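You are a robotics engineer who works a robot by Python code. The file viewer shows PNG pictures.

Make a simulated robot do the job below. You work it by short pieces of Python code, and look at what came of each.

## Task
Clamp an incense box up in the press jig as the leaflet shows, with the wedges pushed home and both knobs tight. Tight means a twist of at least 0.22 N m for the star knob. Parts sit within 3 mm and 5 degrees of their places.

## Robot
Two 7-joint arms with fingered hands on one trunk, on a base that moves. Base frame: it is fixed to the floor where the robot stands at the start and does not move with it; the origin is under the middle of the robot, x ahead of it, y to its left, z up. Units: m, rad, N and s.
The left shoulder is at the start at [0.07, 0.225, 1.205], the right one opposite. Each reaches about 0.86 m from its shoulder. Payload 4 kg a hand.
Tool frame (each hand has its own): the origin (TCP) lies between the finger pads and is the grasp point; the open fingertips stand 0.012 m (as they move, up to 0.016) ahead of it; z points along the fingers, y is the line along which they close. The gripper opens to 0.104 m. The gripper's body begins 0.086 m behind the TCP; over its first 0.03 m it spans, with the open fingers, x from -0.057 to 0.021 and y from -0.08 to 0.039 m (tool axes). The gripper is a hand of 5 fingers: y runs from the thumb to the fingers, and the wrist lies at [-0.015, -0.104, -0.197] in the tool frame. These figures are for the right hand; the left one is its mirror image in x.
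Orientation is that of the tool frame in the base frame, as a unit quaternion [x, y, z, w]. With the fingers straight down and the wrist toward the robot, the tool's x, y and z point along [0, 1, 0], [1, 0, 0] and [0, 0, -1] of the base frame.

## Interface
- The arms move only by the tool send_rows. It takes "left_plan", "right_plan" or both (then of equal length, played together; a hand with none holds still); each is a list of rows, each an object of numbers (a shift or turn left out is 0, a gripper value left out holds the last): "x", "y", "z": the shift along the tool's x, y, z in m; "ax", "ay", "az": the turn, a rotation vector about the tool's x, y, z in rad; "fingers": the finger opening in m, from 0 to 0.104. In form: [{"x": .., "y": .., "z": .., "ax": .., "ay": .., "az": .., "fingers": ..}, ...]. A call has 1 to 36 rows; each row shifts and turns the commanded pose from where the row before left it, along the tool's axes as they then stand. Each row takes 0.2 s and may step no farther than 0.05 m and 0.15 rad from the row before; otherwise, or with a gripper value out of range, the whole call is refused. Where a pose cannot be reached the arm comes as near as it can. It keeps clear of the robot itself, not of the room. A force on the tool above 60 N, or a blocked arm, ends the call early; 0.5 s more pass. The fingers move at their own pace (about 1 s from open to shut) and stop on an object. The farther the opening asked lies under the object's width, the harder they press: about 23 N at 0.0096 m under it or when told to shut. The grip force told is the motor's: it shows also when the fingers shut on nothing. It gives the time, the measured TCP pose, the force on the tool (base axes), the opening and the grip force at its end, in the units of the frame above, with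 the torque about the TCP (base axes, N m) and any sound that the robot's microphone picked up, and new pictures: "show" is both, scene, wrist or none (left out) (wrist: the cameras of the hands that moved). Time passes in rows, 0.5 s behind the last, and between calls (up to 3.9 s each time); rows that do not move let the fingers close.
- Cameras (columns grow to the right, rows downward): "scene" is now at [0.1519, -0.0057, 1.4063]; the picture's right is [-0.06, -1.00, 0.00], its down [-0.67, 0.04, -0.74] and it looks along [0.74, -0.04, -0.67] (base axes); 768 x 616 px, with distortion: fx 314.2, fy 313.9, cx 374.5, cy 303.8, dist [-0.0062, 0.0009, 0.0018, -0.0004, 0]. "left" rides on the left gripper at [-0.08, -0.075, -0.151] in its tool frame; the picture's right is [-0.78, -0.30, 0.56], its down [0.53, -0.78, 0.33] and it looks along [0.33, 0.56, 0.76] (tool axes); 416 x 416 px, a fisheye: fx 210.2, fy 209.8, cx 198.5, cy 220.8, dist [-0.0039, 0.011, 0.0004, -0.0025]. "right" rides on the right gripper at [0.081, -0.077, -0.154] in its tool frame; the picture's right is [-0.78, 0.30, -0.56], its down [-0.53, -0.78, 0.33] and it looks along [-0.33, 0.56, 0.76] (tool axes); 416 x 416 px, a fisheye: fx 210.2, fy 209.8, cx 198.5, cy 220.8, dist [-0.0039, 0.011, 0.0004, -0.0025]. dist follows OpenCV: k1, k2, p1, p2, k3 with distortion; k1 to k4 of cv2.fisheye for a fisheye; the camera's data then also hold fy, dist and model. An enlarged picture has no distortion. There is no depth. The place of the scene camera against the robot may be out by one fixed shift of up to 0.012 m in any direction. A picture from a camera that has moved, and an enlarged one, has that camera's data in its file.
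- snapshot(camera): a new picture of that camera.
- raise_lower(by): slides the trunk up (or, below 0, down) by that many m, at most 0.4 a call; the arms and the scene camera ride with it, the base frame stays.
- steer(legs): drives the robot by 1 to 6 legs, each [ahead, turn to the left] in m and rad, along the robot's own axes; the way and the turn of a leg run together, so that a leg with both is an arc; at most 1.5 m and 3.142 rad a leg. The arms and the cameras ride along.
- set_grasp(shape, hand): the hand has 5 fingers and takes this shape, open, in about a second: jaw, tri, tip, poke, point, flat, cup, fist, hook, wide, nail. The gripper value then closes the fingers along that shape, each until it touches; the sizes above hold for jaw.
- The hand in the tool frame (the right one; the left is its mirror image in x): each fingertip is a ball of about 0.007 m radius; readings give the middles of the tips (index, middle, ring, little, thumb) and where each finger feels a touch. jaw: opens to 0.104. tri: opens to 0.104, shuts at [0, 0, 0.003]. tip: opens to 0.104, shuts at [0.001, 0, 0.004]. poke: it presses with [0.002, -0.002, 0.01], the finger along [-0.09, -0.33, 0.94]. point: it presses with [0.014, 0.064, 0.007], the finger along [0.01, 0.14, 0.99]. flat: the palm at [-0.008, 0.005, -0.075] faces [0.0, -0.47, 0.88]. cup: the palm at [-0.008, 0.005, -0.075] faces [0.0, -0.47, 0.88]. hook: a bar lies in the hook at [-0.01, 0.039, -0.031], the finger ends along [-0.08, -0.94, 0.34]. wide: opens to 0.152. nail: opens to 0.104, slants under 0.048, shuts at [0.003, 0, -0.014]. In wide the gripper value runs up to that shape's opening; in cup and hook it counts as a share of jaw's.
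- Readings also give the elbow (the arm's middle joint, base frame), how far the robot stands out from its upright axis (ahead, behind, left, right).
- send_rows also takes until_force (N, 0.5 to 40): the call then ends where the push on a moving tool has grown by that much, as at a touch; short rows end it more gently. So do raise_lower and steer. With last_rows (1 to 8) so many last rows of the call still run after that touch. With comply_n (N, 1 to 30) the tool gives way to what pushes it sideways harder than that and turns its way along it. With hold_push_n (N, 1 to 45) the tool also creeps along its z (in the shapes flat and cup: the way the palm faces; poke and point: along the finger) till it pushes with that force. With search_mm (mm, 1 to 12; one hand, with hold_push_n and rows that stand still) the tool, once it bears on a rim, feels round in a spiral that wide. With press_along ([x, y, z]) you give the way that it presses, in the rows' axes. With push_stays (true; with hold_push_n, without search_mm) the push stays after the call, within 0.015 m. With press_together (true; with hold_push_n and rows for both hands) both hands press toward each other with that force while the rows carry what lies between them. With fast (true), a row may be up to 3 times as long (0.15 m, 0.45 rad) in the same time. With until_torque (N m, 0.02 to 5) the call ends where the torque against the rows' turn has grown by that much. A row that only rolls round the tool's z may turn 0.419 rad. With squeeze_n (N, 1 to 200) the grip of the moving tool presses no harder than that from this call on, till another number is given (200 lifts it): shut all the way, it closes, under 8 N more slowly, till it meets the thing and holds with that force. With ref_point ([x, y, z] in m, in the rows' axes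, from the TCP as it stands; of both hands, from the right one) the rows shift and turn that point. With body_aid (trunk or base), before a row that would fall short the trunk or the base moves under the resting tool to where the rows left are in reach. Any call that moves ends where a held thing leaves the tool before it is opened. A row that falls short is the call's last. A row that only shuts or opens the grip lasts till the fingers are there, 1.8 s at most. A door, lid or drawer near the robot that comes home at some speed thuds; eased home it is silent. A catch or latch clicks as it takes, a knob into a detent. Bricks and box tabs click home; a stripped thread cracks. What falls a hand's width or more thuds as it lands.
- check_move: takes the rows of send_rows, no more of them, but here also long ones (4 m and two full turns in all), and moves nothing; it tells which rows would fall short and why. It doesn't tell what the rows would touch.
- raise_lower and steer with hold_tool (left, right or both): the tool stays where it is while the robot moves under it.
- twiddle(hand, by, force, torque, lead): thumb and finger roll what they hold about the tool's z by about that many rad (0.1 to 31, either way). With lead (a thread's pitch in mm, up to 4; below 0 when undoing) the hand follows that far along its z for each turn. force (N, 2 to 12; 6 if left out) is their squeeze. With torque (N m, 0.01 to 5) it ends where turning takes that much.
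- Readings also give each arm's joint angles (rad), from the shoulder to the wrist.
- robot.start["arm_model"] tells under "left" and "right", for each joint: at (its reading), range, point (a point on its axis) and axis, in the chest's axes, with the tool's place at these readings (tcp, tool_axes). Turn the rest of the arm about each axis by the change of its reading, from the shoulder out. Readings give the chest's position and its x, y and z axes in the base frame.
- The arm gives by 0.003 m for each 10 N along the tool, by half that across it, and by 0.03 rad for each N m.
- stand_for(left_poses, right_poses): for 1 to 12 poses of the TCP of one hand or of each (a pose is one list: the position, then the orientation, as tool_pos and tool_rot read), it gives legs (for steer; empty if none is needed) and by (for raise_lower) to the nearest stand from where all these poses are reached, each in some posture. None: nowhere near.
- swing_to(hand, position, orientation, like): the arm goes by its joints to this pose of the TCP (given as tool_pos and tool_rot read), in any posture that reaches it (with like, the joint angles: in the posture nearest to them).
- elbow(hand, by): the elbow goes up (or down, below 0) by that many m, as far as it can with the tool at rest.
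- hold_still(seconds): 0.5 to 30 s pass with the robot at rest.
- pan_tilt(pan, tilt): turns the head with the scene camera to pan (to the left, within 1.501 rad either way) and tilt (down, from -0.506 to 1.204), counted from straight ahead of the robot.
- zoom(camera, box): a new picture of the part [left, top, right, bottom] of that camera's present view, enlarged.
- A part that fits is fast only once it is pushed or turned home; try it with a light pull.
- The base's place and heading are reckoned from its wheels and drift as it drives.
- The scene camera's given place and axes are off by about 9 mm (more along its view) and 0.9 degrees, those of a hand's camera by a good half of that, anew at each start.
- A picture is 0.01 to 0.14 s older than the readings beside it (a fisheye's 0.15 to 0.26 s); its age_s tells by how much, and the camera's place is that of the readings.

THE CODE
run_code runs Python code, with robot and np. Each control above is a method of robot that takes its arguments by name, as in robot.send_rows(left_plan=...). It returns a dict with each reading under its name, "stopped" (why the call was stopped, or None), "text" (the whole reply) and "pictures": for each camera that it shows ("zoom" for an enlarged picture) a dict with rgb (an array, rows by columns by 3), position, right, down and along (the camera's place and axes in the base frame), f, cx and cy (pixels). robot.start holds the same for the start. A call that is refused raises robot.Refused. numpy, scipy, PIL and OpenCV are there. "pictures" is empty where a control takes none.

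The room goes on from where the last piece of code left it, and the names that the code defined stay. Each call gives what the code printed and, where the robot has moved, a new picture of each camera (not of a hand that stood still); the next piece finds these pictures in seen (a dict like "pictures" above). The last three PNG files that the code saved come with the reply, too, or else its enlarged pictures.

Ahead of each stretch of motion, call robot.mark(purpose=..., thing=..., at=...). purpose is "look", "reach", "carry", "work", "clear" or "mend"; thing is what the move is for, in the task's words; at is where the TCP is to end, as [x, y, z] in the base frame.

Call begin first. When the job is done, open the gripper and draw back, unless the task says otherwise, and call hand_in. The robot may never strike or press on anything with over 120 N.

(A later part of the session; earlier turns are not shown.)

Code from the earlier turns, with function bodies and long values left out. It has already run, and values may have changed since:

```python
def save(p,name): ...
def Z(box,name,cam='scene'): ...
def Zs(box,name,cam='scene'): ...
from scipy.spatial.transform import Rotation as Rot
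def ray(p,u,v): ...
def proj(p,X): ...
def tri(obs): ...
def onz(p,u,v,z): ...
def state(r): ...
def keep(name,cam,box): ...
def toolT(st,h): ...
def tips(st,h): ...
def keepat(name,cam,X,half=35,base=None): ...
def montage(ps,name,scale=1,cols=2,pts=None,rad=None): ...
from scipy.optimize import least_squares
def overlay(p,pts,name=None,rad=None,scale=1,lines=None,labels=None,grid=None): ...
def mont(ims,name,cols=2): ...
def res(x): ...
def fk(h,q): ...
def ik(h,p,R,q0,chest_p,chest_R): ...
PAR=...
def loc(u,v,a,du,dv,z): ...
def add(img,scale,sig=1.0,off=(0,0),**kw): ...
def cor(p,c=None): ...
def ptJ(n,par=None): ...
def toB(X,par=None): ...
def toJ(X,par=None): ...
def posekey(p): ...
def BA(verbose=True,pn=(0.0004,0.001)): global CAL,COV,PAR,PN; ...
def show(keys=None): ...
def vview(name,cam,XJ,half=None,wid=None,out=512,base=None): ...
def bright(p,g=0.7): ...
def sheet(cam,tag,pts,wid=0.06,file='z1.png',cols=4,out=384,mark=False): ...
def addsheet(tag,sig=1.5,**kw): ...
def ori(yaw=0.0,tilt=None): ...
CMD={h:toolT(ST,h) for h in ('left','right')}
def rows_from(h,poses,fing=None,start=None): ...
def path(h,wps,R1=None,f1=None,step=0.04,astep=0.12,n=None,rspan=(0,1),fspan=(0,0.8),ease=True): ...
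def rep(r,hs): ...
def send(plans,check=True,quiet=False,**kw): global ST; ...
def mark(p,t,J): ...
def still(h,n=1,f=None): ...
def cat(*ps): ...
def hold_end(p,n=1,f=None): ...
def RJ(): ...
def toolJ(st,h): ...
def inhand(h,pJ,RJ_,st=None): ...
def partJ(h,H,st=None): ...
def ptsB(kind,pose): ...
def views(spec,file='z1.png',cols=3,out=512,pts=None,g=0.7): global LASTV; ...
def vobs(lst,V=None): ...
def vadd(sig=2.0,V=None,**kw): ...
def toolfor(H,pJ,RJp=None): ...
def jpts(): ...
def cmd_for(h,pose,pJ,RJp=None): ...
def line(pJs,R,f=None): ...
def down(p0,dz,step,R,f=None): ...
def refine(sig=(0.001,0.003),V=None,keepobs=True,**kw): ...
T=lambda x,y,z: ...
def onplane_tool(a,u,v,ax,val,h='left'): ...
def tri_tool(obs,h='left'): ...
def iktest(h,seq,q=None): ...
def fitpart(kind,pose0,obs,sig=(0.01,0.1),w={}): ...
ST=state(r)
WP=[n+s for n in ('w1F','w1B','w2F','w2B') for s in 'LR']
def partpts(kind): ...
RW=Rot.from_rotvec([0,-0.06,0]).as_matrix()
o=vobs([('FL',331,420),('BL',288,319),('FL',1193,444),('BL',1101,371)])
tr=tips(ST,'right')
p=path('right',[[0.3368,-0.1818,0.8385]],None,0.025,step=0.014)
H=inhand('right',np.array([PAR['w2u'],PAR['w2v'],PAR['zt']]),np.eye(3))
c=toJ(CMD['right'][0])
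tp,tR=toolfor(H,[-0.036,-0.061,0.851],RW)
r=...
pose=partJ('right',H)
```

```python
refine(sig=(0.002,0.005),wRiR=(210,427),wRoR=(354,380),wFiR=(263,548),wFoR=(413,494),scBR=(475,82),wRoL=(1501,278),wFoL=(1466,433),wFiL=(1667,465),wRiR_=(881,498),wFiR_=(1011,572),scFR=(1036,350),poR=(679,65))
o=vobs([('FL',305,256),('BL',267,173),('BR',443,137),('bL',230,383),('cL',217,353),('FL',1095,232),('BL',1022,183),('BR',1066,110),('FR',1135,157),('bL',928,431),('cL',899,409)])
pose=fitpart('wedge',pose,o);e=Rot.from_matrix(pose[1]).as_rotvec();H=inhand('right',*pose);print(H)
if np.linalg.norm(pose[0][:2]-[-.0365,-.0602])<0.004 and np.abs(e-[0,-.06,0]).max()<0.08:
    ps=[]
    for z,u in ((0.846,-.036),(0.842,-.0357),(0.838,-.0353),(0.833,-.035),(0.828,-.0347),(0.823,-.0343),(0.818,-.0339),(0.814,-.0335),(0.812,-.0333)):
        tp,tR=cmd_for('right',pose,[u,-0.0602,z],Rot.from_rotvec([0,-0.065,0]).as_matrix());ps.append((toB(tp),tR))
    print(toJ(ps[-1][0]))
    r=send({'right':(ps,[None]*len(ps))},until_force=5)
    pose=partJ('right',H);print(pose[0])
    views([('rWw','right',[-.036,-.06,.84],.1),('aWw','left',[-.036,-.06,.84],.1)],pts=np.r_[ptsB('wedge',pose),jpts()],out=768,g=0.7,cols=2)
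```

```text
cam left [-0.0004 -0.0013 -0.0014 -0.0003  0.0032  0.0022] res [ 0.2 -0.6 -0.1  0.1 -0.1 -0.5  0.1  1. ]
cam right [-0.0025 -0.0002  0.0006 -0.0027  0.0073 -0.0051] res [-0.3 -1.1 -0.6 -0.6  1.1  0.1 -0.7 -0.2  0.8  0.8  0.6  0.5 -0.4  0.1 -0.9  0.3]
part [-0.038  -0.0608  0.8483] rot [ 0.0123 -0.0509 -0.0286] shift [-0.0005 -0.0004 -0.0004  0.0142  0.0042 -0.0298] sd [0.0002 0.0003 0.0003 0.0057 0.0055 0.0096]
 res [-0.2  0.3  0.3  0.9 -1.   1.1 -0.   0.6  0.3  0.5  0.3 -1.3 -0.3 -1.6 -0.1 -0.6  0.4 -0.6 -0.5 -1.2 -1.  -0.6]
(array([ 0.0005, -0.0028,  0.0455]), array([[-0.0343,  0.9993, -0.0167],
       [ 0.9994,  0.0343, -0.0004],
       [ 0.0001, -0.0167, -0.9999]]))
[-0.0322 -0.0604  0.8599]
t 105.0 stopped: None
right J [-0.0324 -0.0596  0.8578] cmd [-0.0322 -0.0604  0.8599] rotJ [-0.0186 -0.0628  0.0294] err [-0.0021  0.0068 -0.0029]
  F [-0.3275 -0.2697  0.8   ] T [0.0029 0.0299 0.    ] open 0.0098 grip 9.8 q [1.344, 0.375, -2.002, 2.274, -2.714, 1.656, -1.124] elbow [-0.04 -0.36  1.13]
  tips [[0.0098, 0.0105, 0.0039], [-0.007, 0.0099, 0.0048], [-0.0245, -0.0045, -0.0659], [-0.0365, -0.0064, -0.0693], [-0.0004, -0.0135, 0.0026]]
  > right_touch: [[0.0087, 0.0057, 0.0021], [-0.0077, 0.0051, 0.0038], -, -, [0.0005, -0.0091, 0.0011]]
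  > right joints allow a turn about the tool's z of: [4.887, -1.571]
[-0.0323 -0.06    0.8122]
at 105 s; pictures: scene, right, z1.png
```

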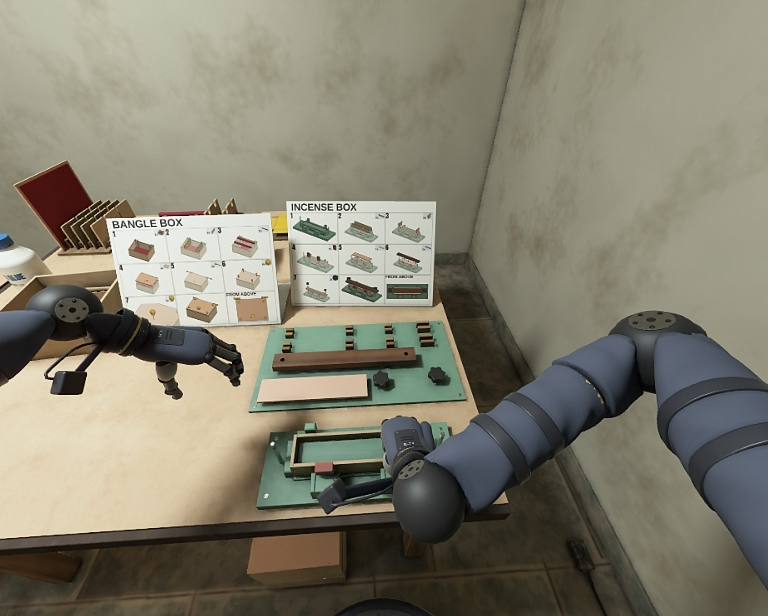

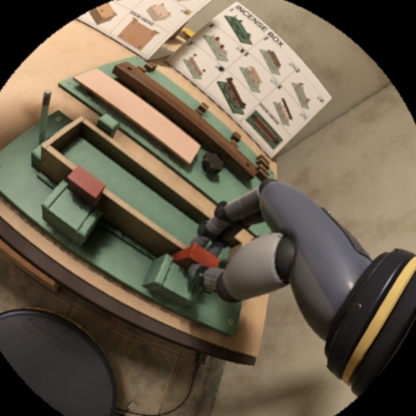

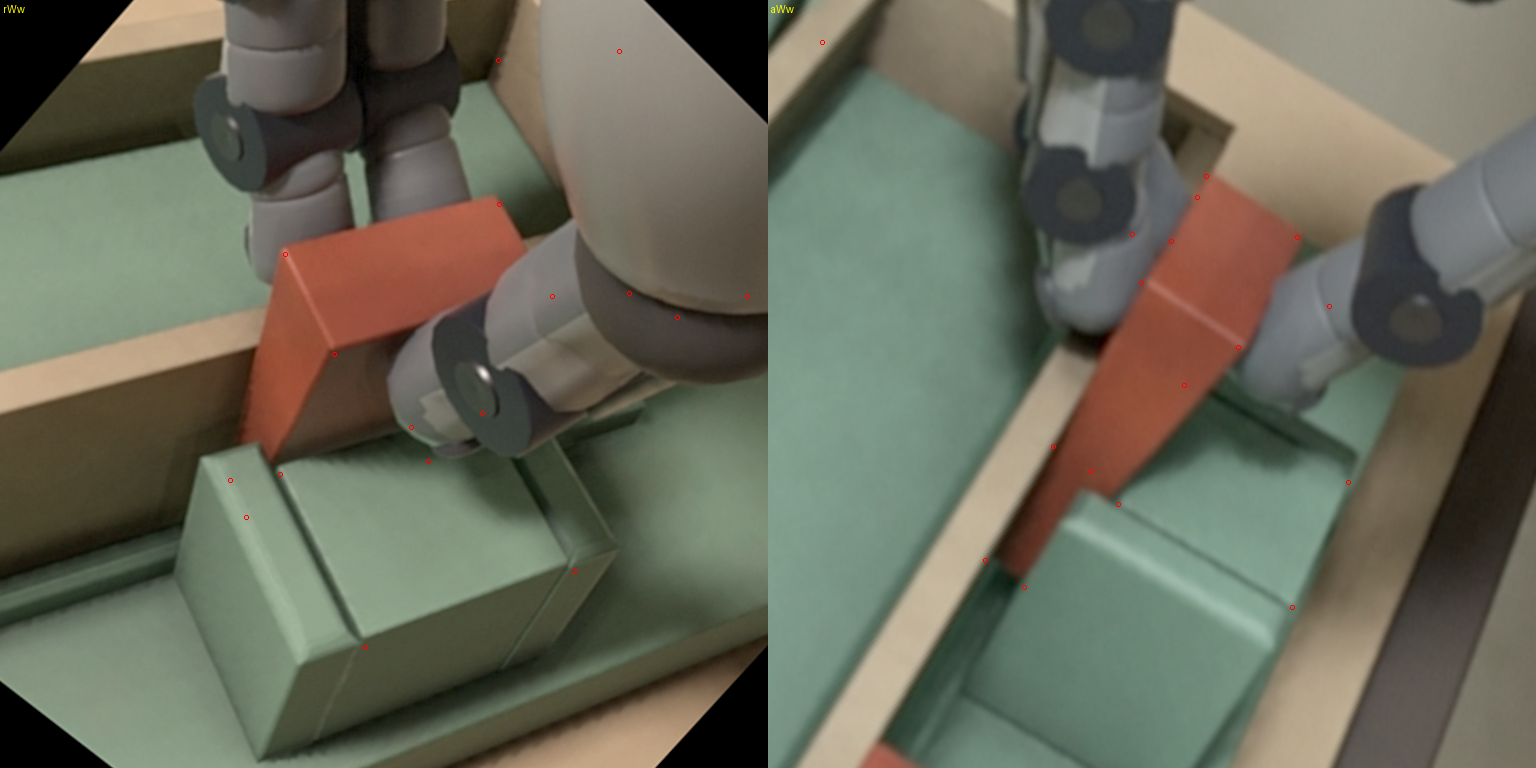

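```python
c=toJ(CMD['right'][0]);Rr=CMD['right'][1]
mark('work','second wedge',[-0.037,-0.06,0.863])
r=send({'right':cat(line([c+[-0.001,0,0]],Rr,0.021),line([c+[-0.002,0,0.008],[-0.037,-0.0603,0.877]],Rr),line([[-0.0375,-0.0603,0.879]],ori(0),0.0),line([[-0.0375,-0.0603,0.878]],ori(0)))},squeeze_n=15)
c=toJ(CMD['right'][0])
r=send({'right':cat(line([c+[0,0,-0.004]],CMD['right'][1]),down(c+[0,0,-0.004],0.026,0.002,CMD['right'][1]))},until_force=25)
print(toJ(tips(ST,'right')))
pose=(np.array([-0.0322,-0.0602,0.805]),Rot.from_rotvec([0,-0.08,0]).as_matrix())
views([('rXw','right',[-.036,-.06,.845],.1),('aXw','left',[-.036,-.06,.845],.1),('rXa','right',[-.036,.06,.84],.1),('aXa','left',[-.036,.06,.845],.1)],pts=np.r_[ptsB('wedge',pose),ptsB('wedge',(pose[0]*[1,-1,1],pose[1])),jpts()],out=768,g=0.7,cols=2)
```

```text
t 106.4 stopped: None
right J [-0.0361 -0.0592  0.8767] cmd [-0.0375 -0.0603  0.878 ] rotJ [-0.0039  0.0073  0.001 ] err [-0.0039  0.0073  0.001 ]
  F [-0.4753 -0.7577  0.    ] T [0.0039 0.0398 0.01  ] open 0.0001 grip 4.9 q [1.375, 0.398, -1.922, 2.297, -2.58, 1.651, -1.141] elbow [-0.04 -0.36  1.14]
  tips [[0.0092, 0.0046, 0.003], [-0.0091, 0.0036, 0.0042], [-0.0253, -0.0068, -0.0562], [-0.0362, -0.0081, -0.0619], [-0.0003, -0.0085, 0.0016]]
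  > right joints allow a turn about the tool's z of: [4.887, -1.396]
t 109.1 stopped: stopped in row 11 (right hand): the force on the tool changed by as much as was asked; the commanded pose now lies on the row's line, as far along as the tool got
right J [-0.0351 -0.0585  0.8671] cmd [-0.0351 -0.0585  0.8671] rotJ [ 0.005  -0.0144 -0.0032] err [-0.  0.  0.]
  F [0.6744 0.7384 1.8   ] T [-0.0019 -0.0199 -0.03  ] open 0.0001 grip 14.9 q [1.356, 0.393, -1.948, 2.281, -2.63, 1.642, -1.124] elbow [-0.04 -0.36  1.13]
  tips [[0.0079, 0.0019, 0.0032], [-0.0089, 0.0003, 0.003], [-0.0243, -0.0047, -0.0663], [-0.0366, -0.0061, -0.0695], [-0.0004, -0.0028, 0.0022]]
  > right joints allow a turn about the tool's z of: [4.887, -1.396]
  > stopped in row 11 (right hand): the force on the tool changed by as much as was asked; the commanded pose now lies on the row's line, as far along as the tool got
[[-0.0331 -0.0506  0.864 ]
 [-0.0348 -0.0674  0.8641]
 [-0.0408 -0.0832  0.9332]
 [-0.0423 -0.0955  0.9363]
 [-0.0379 -0.0589  0.8649]]
at 109 s; pictures: scene, right, z1.png
```

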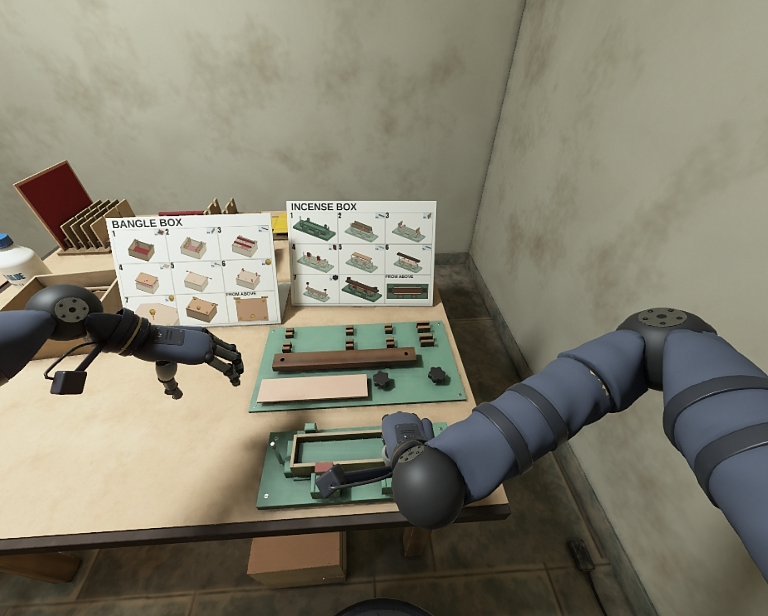

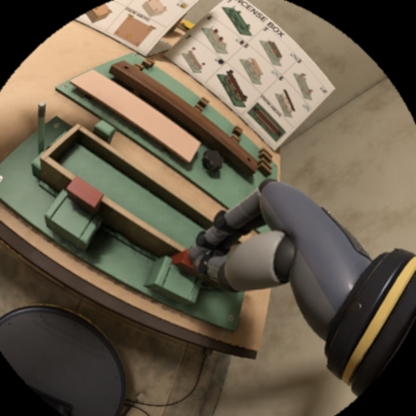

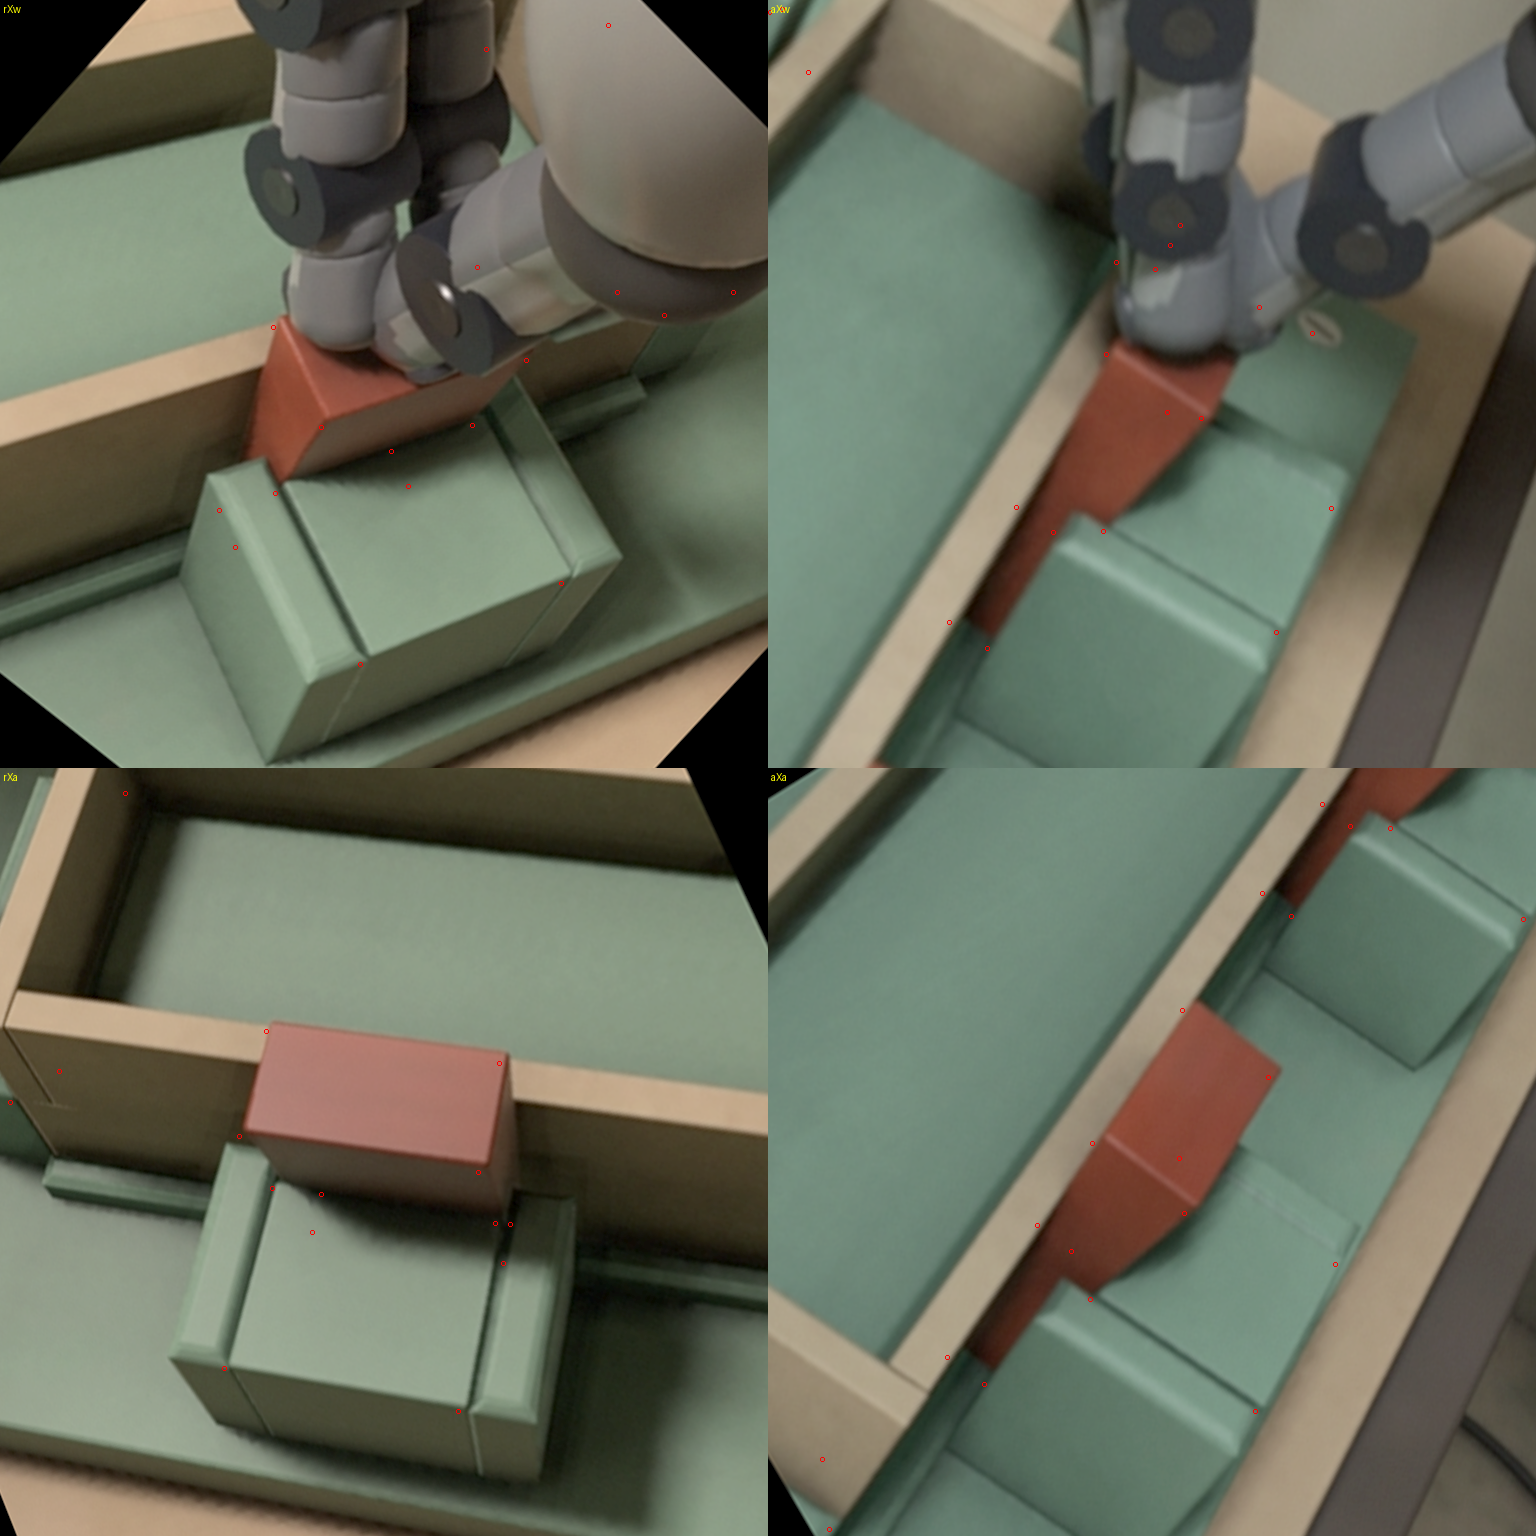

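```python
refine(wRiR=(283,484),wFiR=(369,657),wFoR=(570,573),wRoL=(277,1181),wFoL=(230,1364),wFiL=(469,1408),wRiR_=(1111,526),wFiR_=(1283,629),scFR=(1319,329),wRoL_=(1098,1294),wFoL_=(1265,1405),keepobs=False)
fitpart('wedge',pose,vobs([('FL',326,418),('BL',283,315),('FL',1211,417),('BL',1116,347)]),sig=(0.005,0.02))
fitpart('wedge',(pose[0]*[1,-1,1],pose[1]),vobs([('FL',244,1130),('BL',272,1022),('FR',487,1163),('BR',509,1053),('FL',1197,1205),('BL',1105,1136),('BR',1197,1000),('FR',1282,1069)]),sig=(0.005,0.02))
p=keep('lf','scene',[330,266,394,317]);overlay(bright(p,0.6),None,'z1.png',scale=2)
```

```text
cam left [ 0.0002  0.0009 -0.0003  0.0008 -0.0006  0.0003] res [-0.  -0.   0.3 -0.6  0.   0.   0.2  0.3 -0.8  0.5]
cam right [-0.0003  0.0008 -0.0012  0.0009  0.0012  0.0004] res [-0.2 -0.2 -0.2 -0.7  0.1  0.8  0.7  0.8  0.3  0.1 -1.  -0.5]
part [-0.0321 -0.0599  0.8054] rot [ 0.0004 -0.0883 -0.0155] shift [ 0.0001  0.0003  0.0004  0.0011 -0.0083 -0.0155] sd [0.001  0.001  0.0006 0.0196 0.018  0.0168]
 res [ 0.7 -0.1 -0.7  0.5 -0.3 -0.8  0.1  0.2]
part [-0.0323  0.0597  0.8061] rot [-0.0099 -0.0817  0.002 ] shift [-0.0001 -0.0005  0.0011 -0.01   -0.0017  0.0016] sd [0.0009 0.0007 0.0003 0.0132 0.0171 0.0084]
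 res [ 0.4 -0.4 -0.2  0.1 -0.   0.4 -0.4  0.1  0.1 -0.1  0.2 -0.3 -0.4  0.3 -0.  -0.4]
at 109 s; pictures: z1.png
```

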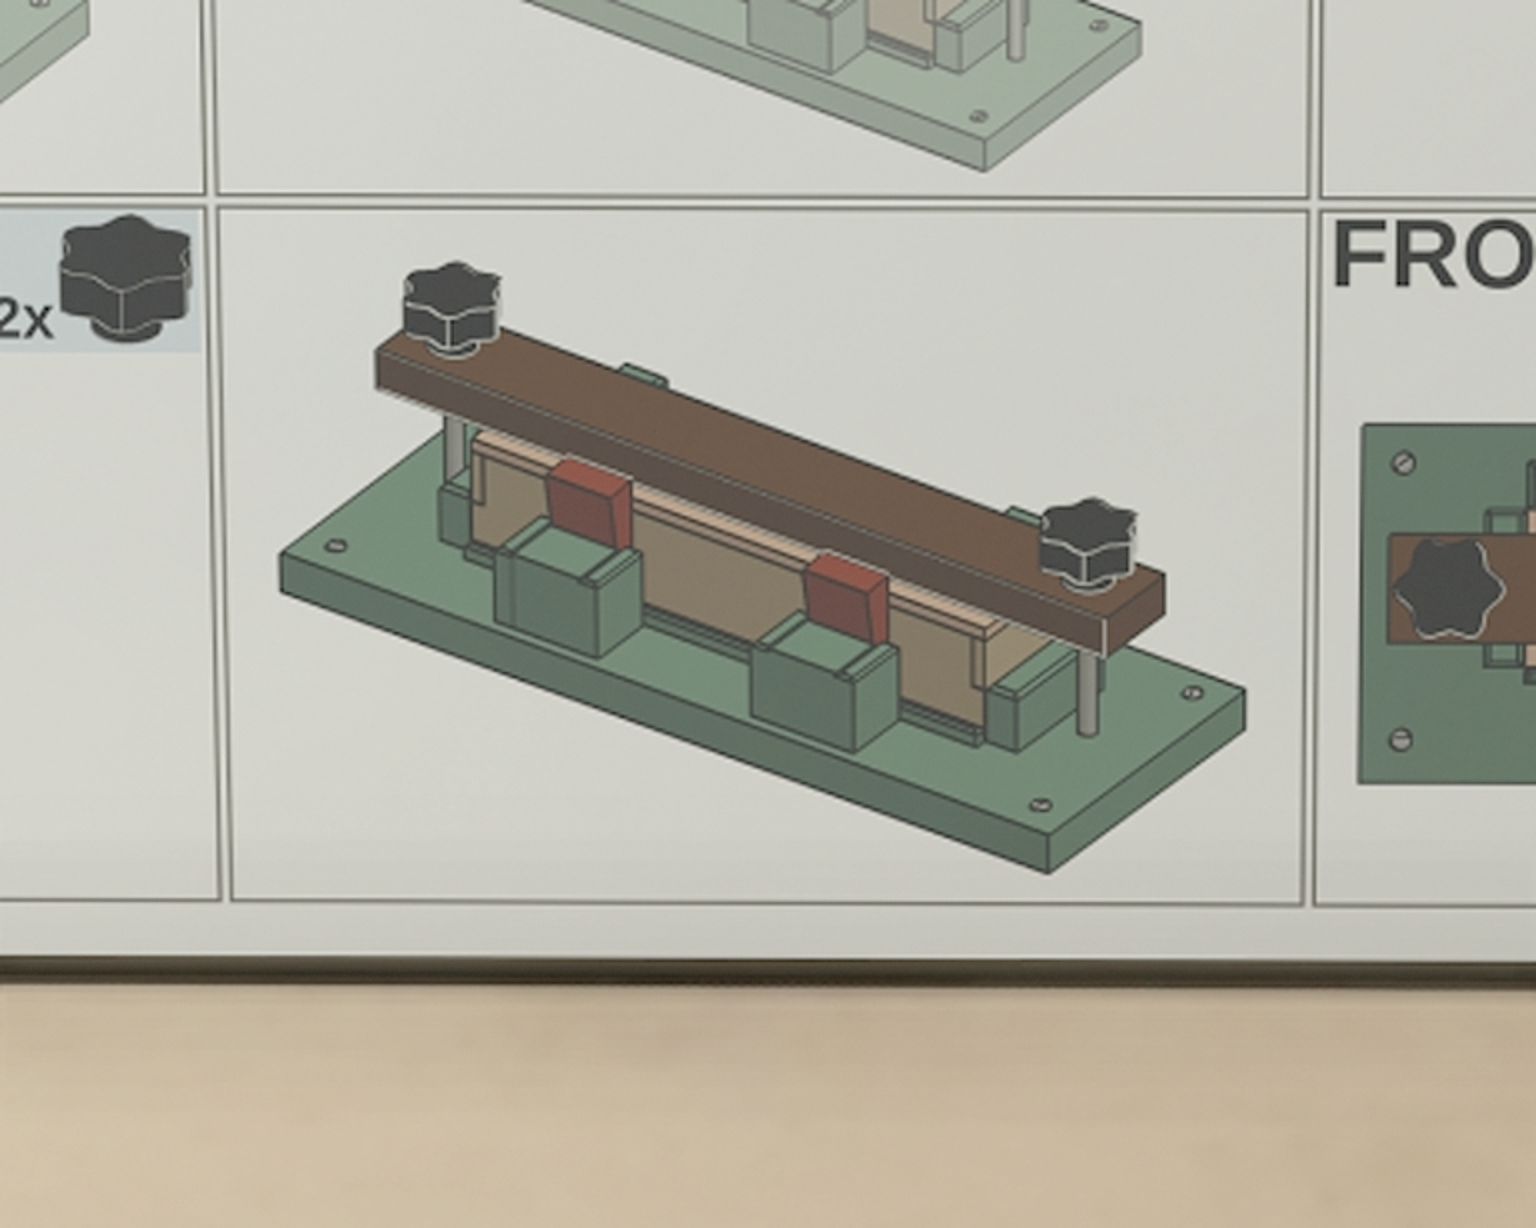

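```python
zb=PAR['zb'];zpl=zb+PAR['sh']+PAR['plt'];zba=zpl+PAR['bat']
D=[(ptJ('bFL'),280,552),(ptJ('bFR'),1048,833),(ptJ('bBR'),1246,688),(ptJ('scFL'),336,546),(ptJ('scFR'),1041,805),(ptJ('scBR'),1192,692),
((-.0197,.1705,zba),377,350),((-.0197,-.1705,zba),1104,617),((.0197,-.1705,zba),1166,574),((-.0197,-.1705,zpl),1104,655),((-.0197,.1705,zpl),377,388),((-.029,-.12,zpl),987,628),((-.029,.12,zpl),473,441),(ptJ('eobR'),1016,751)]
X=np.array([np.r_[np.array(d[0])-[0,0,zb],1] for d in D]);U=np.array([d[1:] for d in D],float)
A=np.linalg.lstsq(X,U,rcond=None)[0]
pj=lambda x,X:(X@x[:8].reshape(4,2))/(1+X[:,:3]@x[8:11])[:,None]
s=least_squares(lambda x:np.r_[(pj(x,X)-U).ravel(),x[8:]/0.2],np.r_[A.ravel(),0,0,0]);print(s.fun.round(1))
for n,(u_,v_,dz),uv in (('L FL',(-.0433,.075,-.0006),(549,474)),('L FR',(-.0433,.045,-.0006),(612,498)),('L BR',(-.029,.045,.0006),(631,482)),('R FL',(-.0433,-.045,-.0006),(805,568)),('R FR',(-.0433,-.075,-.0006),(868,592)),('R BR',(-.029,-.075,.0006),(887,575))):
    t_=least_squares(lambda z:pj(s.x,np.array([[u_,v_,z[0]+dz,1]]))[0]-uv,[0.05]);print(n,'top',round(zb+t_.x[0],4),t_.fun.round(1))
print('measured tops',0.8054+0.0499*np.cos(.08),0.8061+0.0499*np.cos(.08))
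for uv,v_ in (((1088,523),-.1482),((452,289),.1482)):
    t_=least_squares(lambda z:pj(s.x,np.array([[0,v_,z[0],1]]))[0]-uv,[0.05]);print('knob top',zb+t_.x[0],'bar top',zba)
```

```text
[ 1.1  0.7 -0.5 -0.6 -1.6  0.1 -1.5  0.5 -0.4 -0.6  1.9 -0.2  0.6 -0.5  1.5  0.6 -1.4 -0.2  1.5  1.5  0.4  0.8 -2.2 -0.4 -0.5 -1.7  1.3  0.1 -0.4
 -0.2  0.1]
L FL top 0.8568 [-0.8 -0. ]
L FR top 0.8566 [0.4 0. ]
L BR top 0.8553 [2.4 0. ]
R FL top 0.8568 [-0.7 -0. ]
R FR top 0.8565 [0.1 0. ]
R BR top 0.8558 [2.3 0. ]
measured tops 0.8551404051445007 0.8558404051445008
knob top 0.8911566068612927 bar top 0.8661633528605497
knob top 0.8911938858847468 bar top 0.8661633528605497
at 109 s; pictures: none, as the robot has not moved
```

```python
def wedge_meas(tag,sgn):
    views([('r'+tag,'right',[-.036,sgn*.06,.845],.1),('a'+tag,'left',[-.036,sgn*.06,.845],.1)],out=768,g=0.7,cols=2,file=f'z{tag}.png')
r=send({'right':still('right',5)},hold_push_n=36)
c=toJ(toolT(r,'right')[0]);print(toJ(tips(ST,'right'))[[0,1,4]])
wedge_meas('Y',-1)
```

```text
t 110.3 stopped: None
right J [-0.0342 -0.0573  0.8663] cmd [-0.0342 -0.0573  0.8663] rotJ [ 0.0141 -0.0304 -0.0018] err [-0.  0. -0.]
  F [-0.4116 -5.2849 36.8   ] T [0.0408 0.0061 0.    ] open 0.0001 grip 15.4 q [1.351, 0.393, -1.955, 2.272, -2.655, 1.634, -1.121] elbow [-0.04 -0.36  1.13]
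  tips [[0.0071, 0.0017, 0.003], [-0.0089, 0.0003, 0.003], [-0.0243, -0.0047, -0.0663], [-0.0366, -0.0061, -0.0695], [-0.0009, -0.0042, 0.0023]]
  > right_touch: [[0.0037, 0.0021, 0.0084], -, -, -, [0.0006, -0.0028, 0.006]]
  > right joints allow a turn about the tool's z of: [4.887, -1.571]
[[-0.0324 -0.0502  0.8635]
 [-0.0338 -0.0662  0.8632]
 [-0.0383 -0.0582  0.8639]]
at 110 s; pictures: scene, zY.png
```

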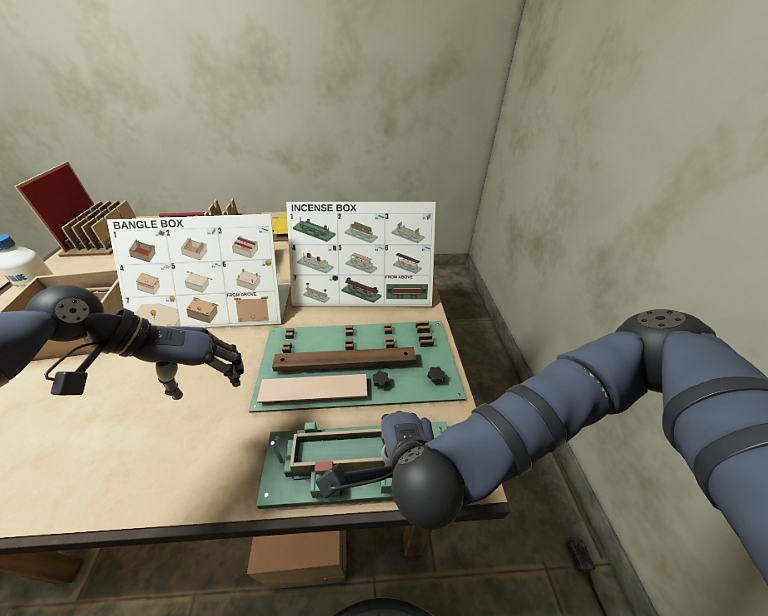

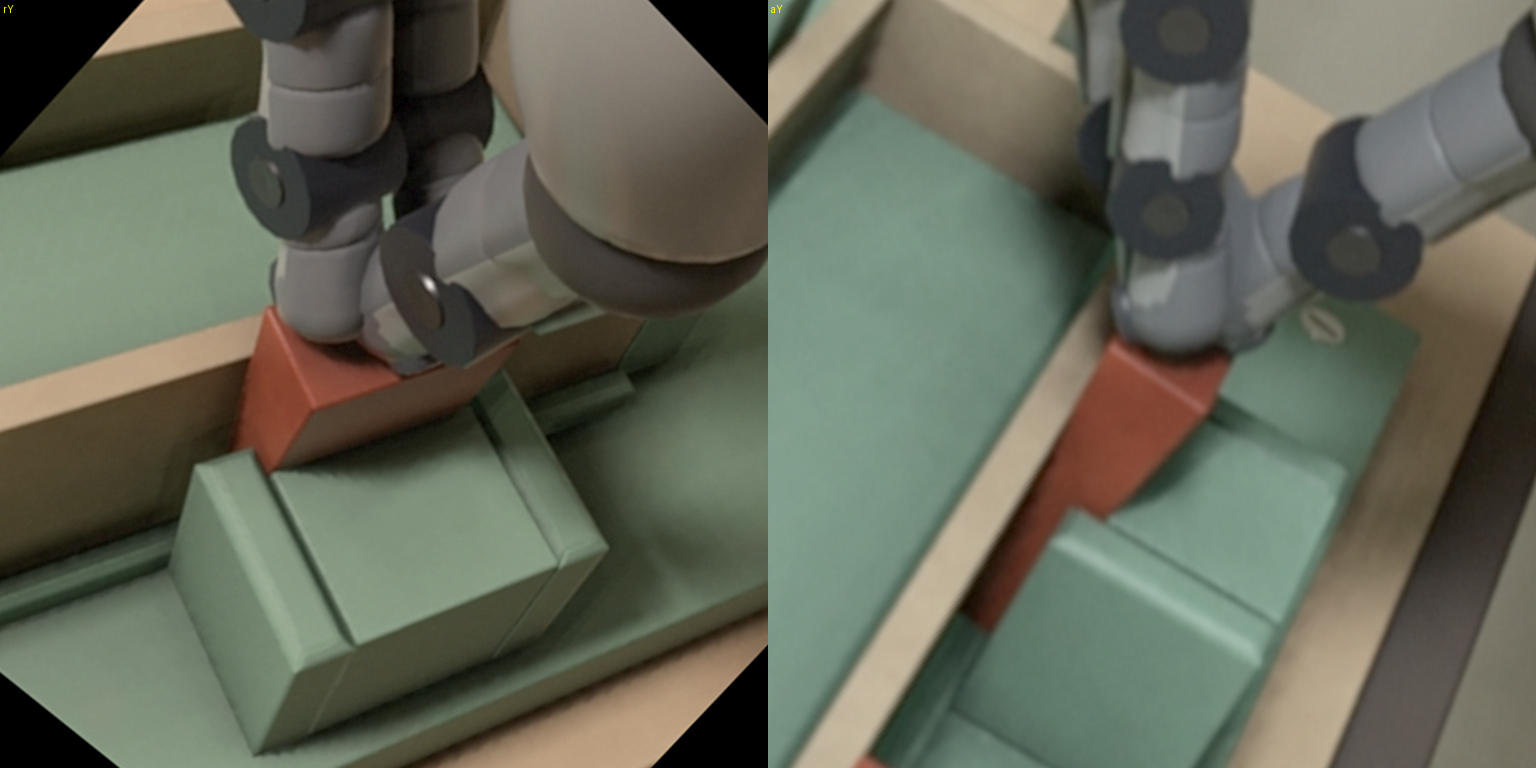

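```python
c=toJ(CMD['right'][0])
mark('work','first wedge',[-0.037,0.06,0.864])
r=send({'right':path('right',[c+[0,0,0.025],[-0.037,0,0.897],[-0.038,0.0585,0.888]],ori(0),step=0.03)})
```

```text
t 112.3 stopped: None
right J [-0.0373  0.0576  0.8719] cmd [-0.038   0.0585  0.888 ] rotJ [-0.0114  0.0275 -0.0004] err [-0.0114  0.0275 -0.0004]
  F [-0.1767 -0.7866  0.2   ] T [-0.017   0.0318  0.01  ] open 0.0001 grip 14.8 q [1.326, 0.028, -1.838, 1.984, -2.461, 1.71, -1.129] elbow [-0.03 -0.24  1.12]
  tips [[0.0086, 0.0018, 0.0034], [-0.0089, 0.0003, 0.003], [-0.0243, -0.0047, -0.0663], [-0.0366, -0.0061, -0.0695], [-0.0001, -0.0026, 0.0019]]
  > right joints allow a turn about the tool's z of: [4.712, -1.396]
at 112 s; pictures: scene, right
```

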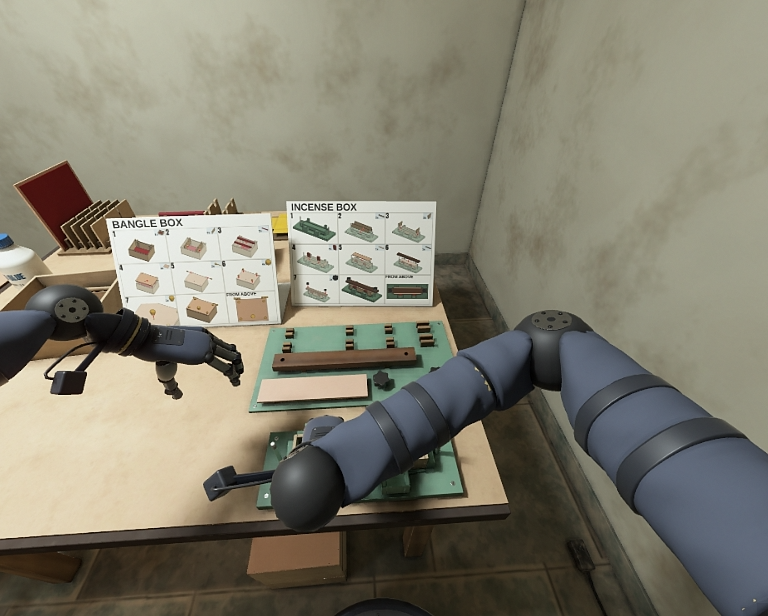

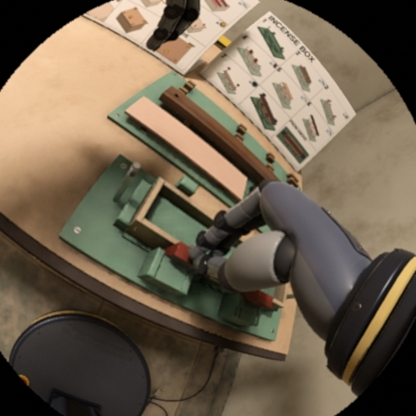

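```python
CMD['right']=toolT(ST,'right');C0=CMD['right']
r=send({'right':still('right',5)},hold_push_n=36)
print(toJ(tips(ST,'right'))[[0,1,4]])
wedge_meas('Z',1)
```

```text
t 113.8 stopped: None
right J [-0.0347  0.0573  0.8649] cmd [-0.0347  0.0573  0.8649] rotJ [ 0.0004  0.0085 -0.0047] err [ 0. -0. -0.]
  F [ 4.3436 -4.942  35.2   ] T [ 0.0729 -0.0774 -0.04  ] open 0.0001 grip 5.7 q [1.316, 0.028, -1.859, 1.972, -2.496, 1.693, -1.117] elbow [-0.02 -0.24  1.12]
  tips [[0.0083, -0.0005, 0.0015], [-0.0091, 0.0003, 0.0019], [-0.0254, -0.005, -0.0648], [-0.0366, -0.0061, -0.0695], [-0.0011, -0.006, 0.0029]]
  > right_touch: [[0.0038, -0.0007, 0.0087], -, -, -, -]
  > right joints allow a turn about the tool's z of: [4.712, -1.745]
[[-0.0352  0.0656  0.8634]
 [-0.0345  0.0482  0.863 ]
 [-0.0408  0.0562  0.8621]]
at 114 s; pictures: scene, right, zZ.png
```

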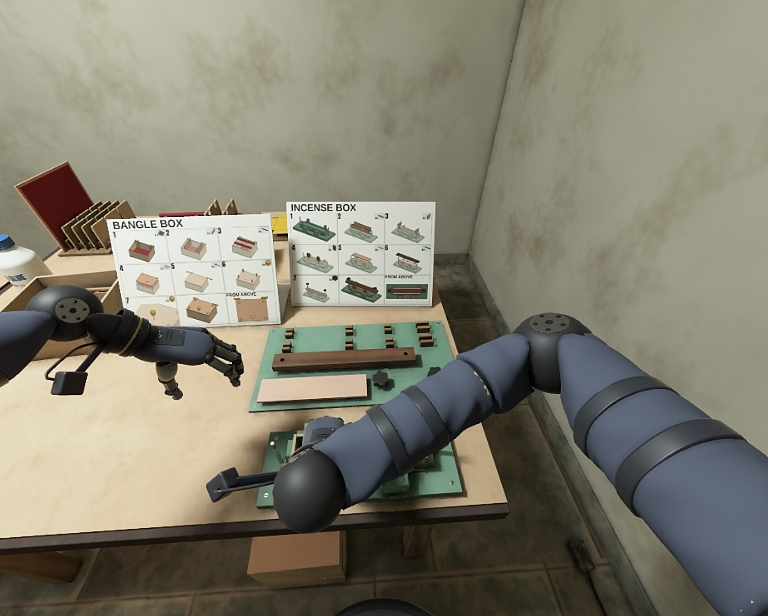

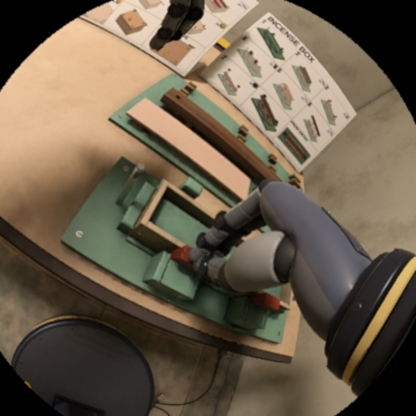

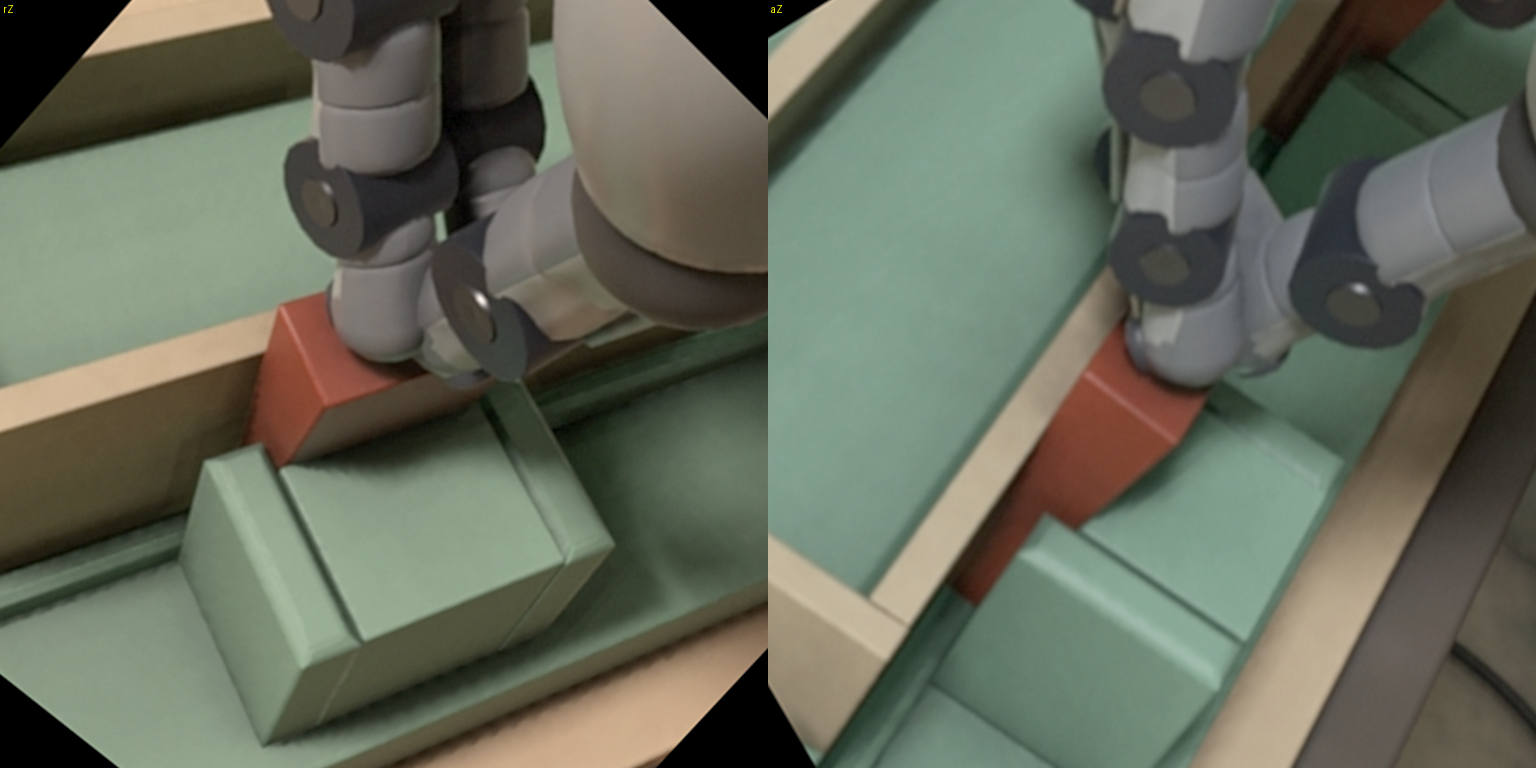

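```python
c=toJ(C0[0]);c[2]=0.849;CMD['right']=(toB(c),C0[1])
mark('clear','first wedge',[0.077,-0.235,0.98])
r=send({'right':path('right',[c+[0,0,0.04],[0.0,-0.04,0.935]],ori(0),step=0.04,ease=False)},quiet=True)
mark('reach','bottom plate',[0.154,0.096,0.806])
pr=path('right',[[0.077,-0.235,0.98]],ori(0),0.05,n=8)
pl=path('left',[[0.14,0.125,0.895],[0.1545,0.096,0.838]],ori(0),0.068,astep=0.14,rspan=(0,0.9))
r=send({'left':pl,'right':pr})
FITCAM='left';tl=tips(ST,'left')
PP=['plFL','plFR','plBL','plBR','holeL','holeR','baFL','tsFL']
views([('a10a','left',[.155,.1,.82],.12),('a10b','left',[.18,.215,.805],.12),('a10c','left',[.155,-.02,.805],.09),('b10a','scene',[0,0.075,.84],.17),('b10b','scene',[0,-0.075,.84],.17),('r10','right',[0,-.13,.84],.1)],pts=np.r_[toB(np.array([ptJ(n) for n in PP])),tl,jpts()],out=640,g=0.7)
```

```text
t 118.8 stopped: None
left J [0.1562 0.0978 0.8383] cmd [0.1545 0.096  0.838 ] rotJ [-0.0018 -0.007   0.001 ] err [-0.0018 -0.007   0.001 ]
  F [ 0.395   0.9664 -0.2   ] T [-0.009   0.0109 -0.01  ] open 0.0691 grip 0.1 q [1.005, 0.637, -1.37, 1.768, 0.496, -1.244, 1.223] elbow [-0.11  0.38  1.06]
  tips [[-0.0065, 0.0415, 0.0035], [0.0105, 0.041, 0.0041], [0.0279, 0.0422, -0.0002], [0.0427, 0.0433, -0.0133], [-0.0008, -0.0417, 0.003]]
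right J [ 0.0752 -0.2349  0.9789] cmd [ 0.077 -0.235  0.98 ] rotJ [ 0.0027 -0.003   0.0025] err [ 0.0027 -0.003   0.0025]
  F [-0.8796  1.2908 -0.3   ] T [-0.01   0.001  0.01 ] open 0.0473 grip 0.0 q [1.62, 1.063, -1.738, 2.244, -2.26, 1.244, -1.82] elbow [-0.17 -0.53  1.21]
  tips [[0.0089, 0.0307, 0.0035], [-0.0086, 0.0325, 0.0039], [-0.0254, -0.0067, -0.0564], [-0.0358, -0.0085, -0.0619], [-0.0006, -0.0329, 0.0036]]
  > left joints allow a turn about the tool's z of: [3.491, -2.269]
  > right joints allow a turn about the tool's z of: [5.236, -0.698]
at 119 s; pictures: scene, right, left, z1.png
```

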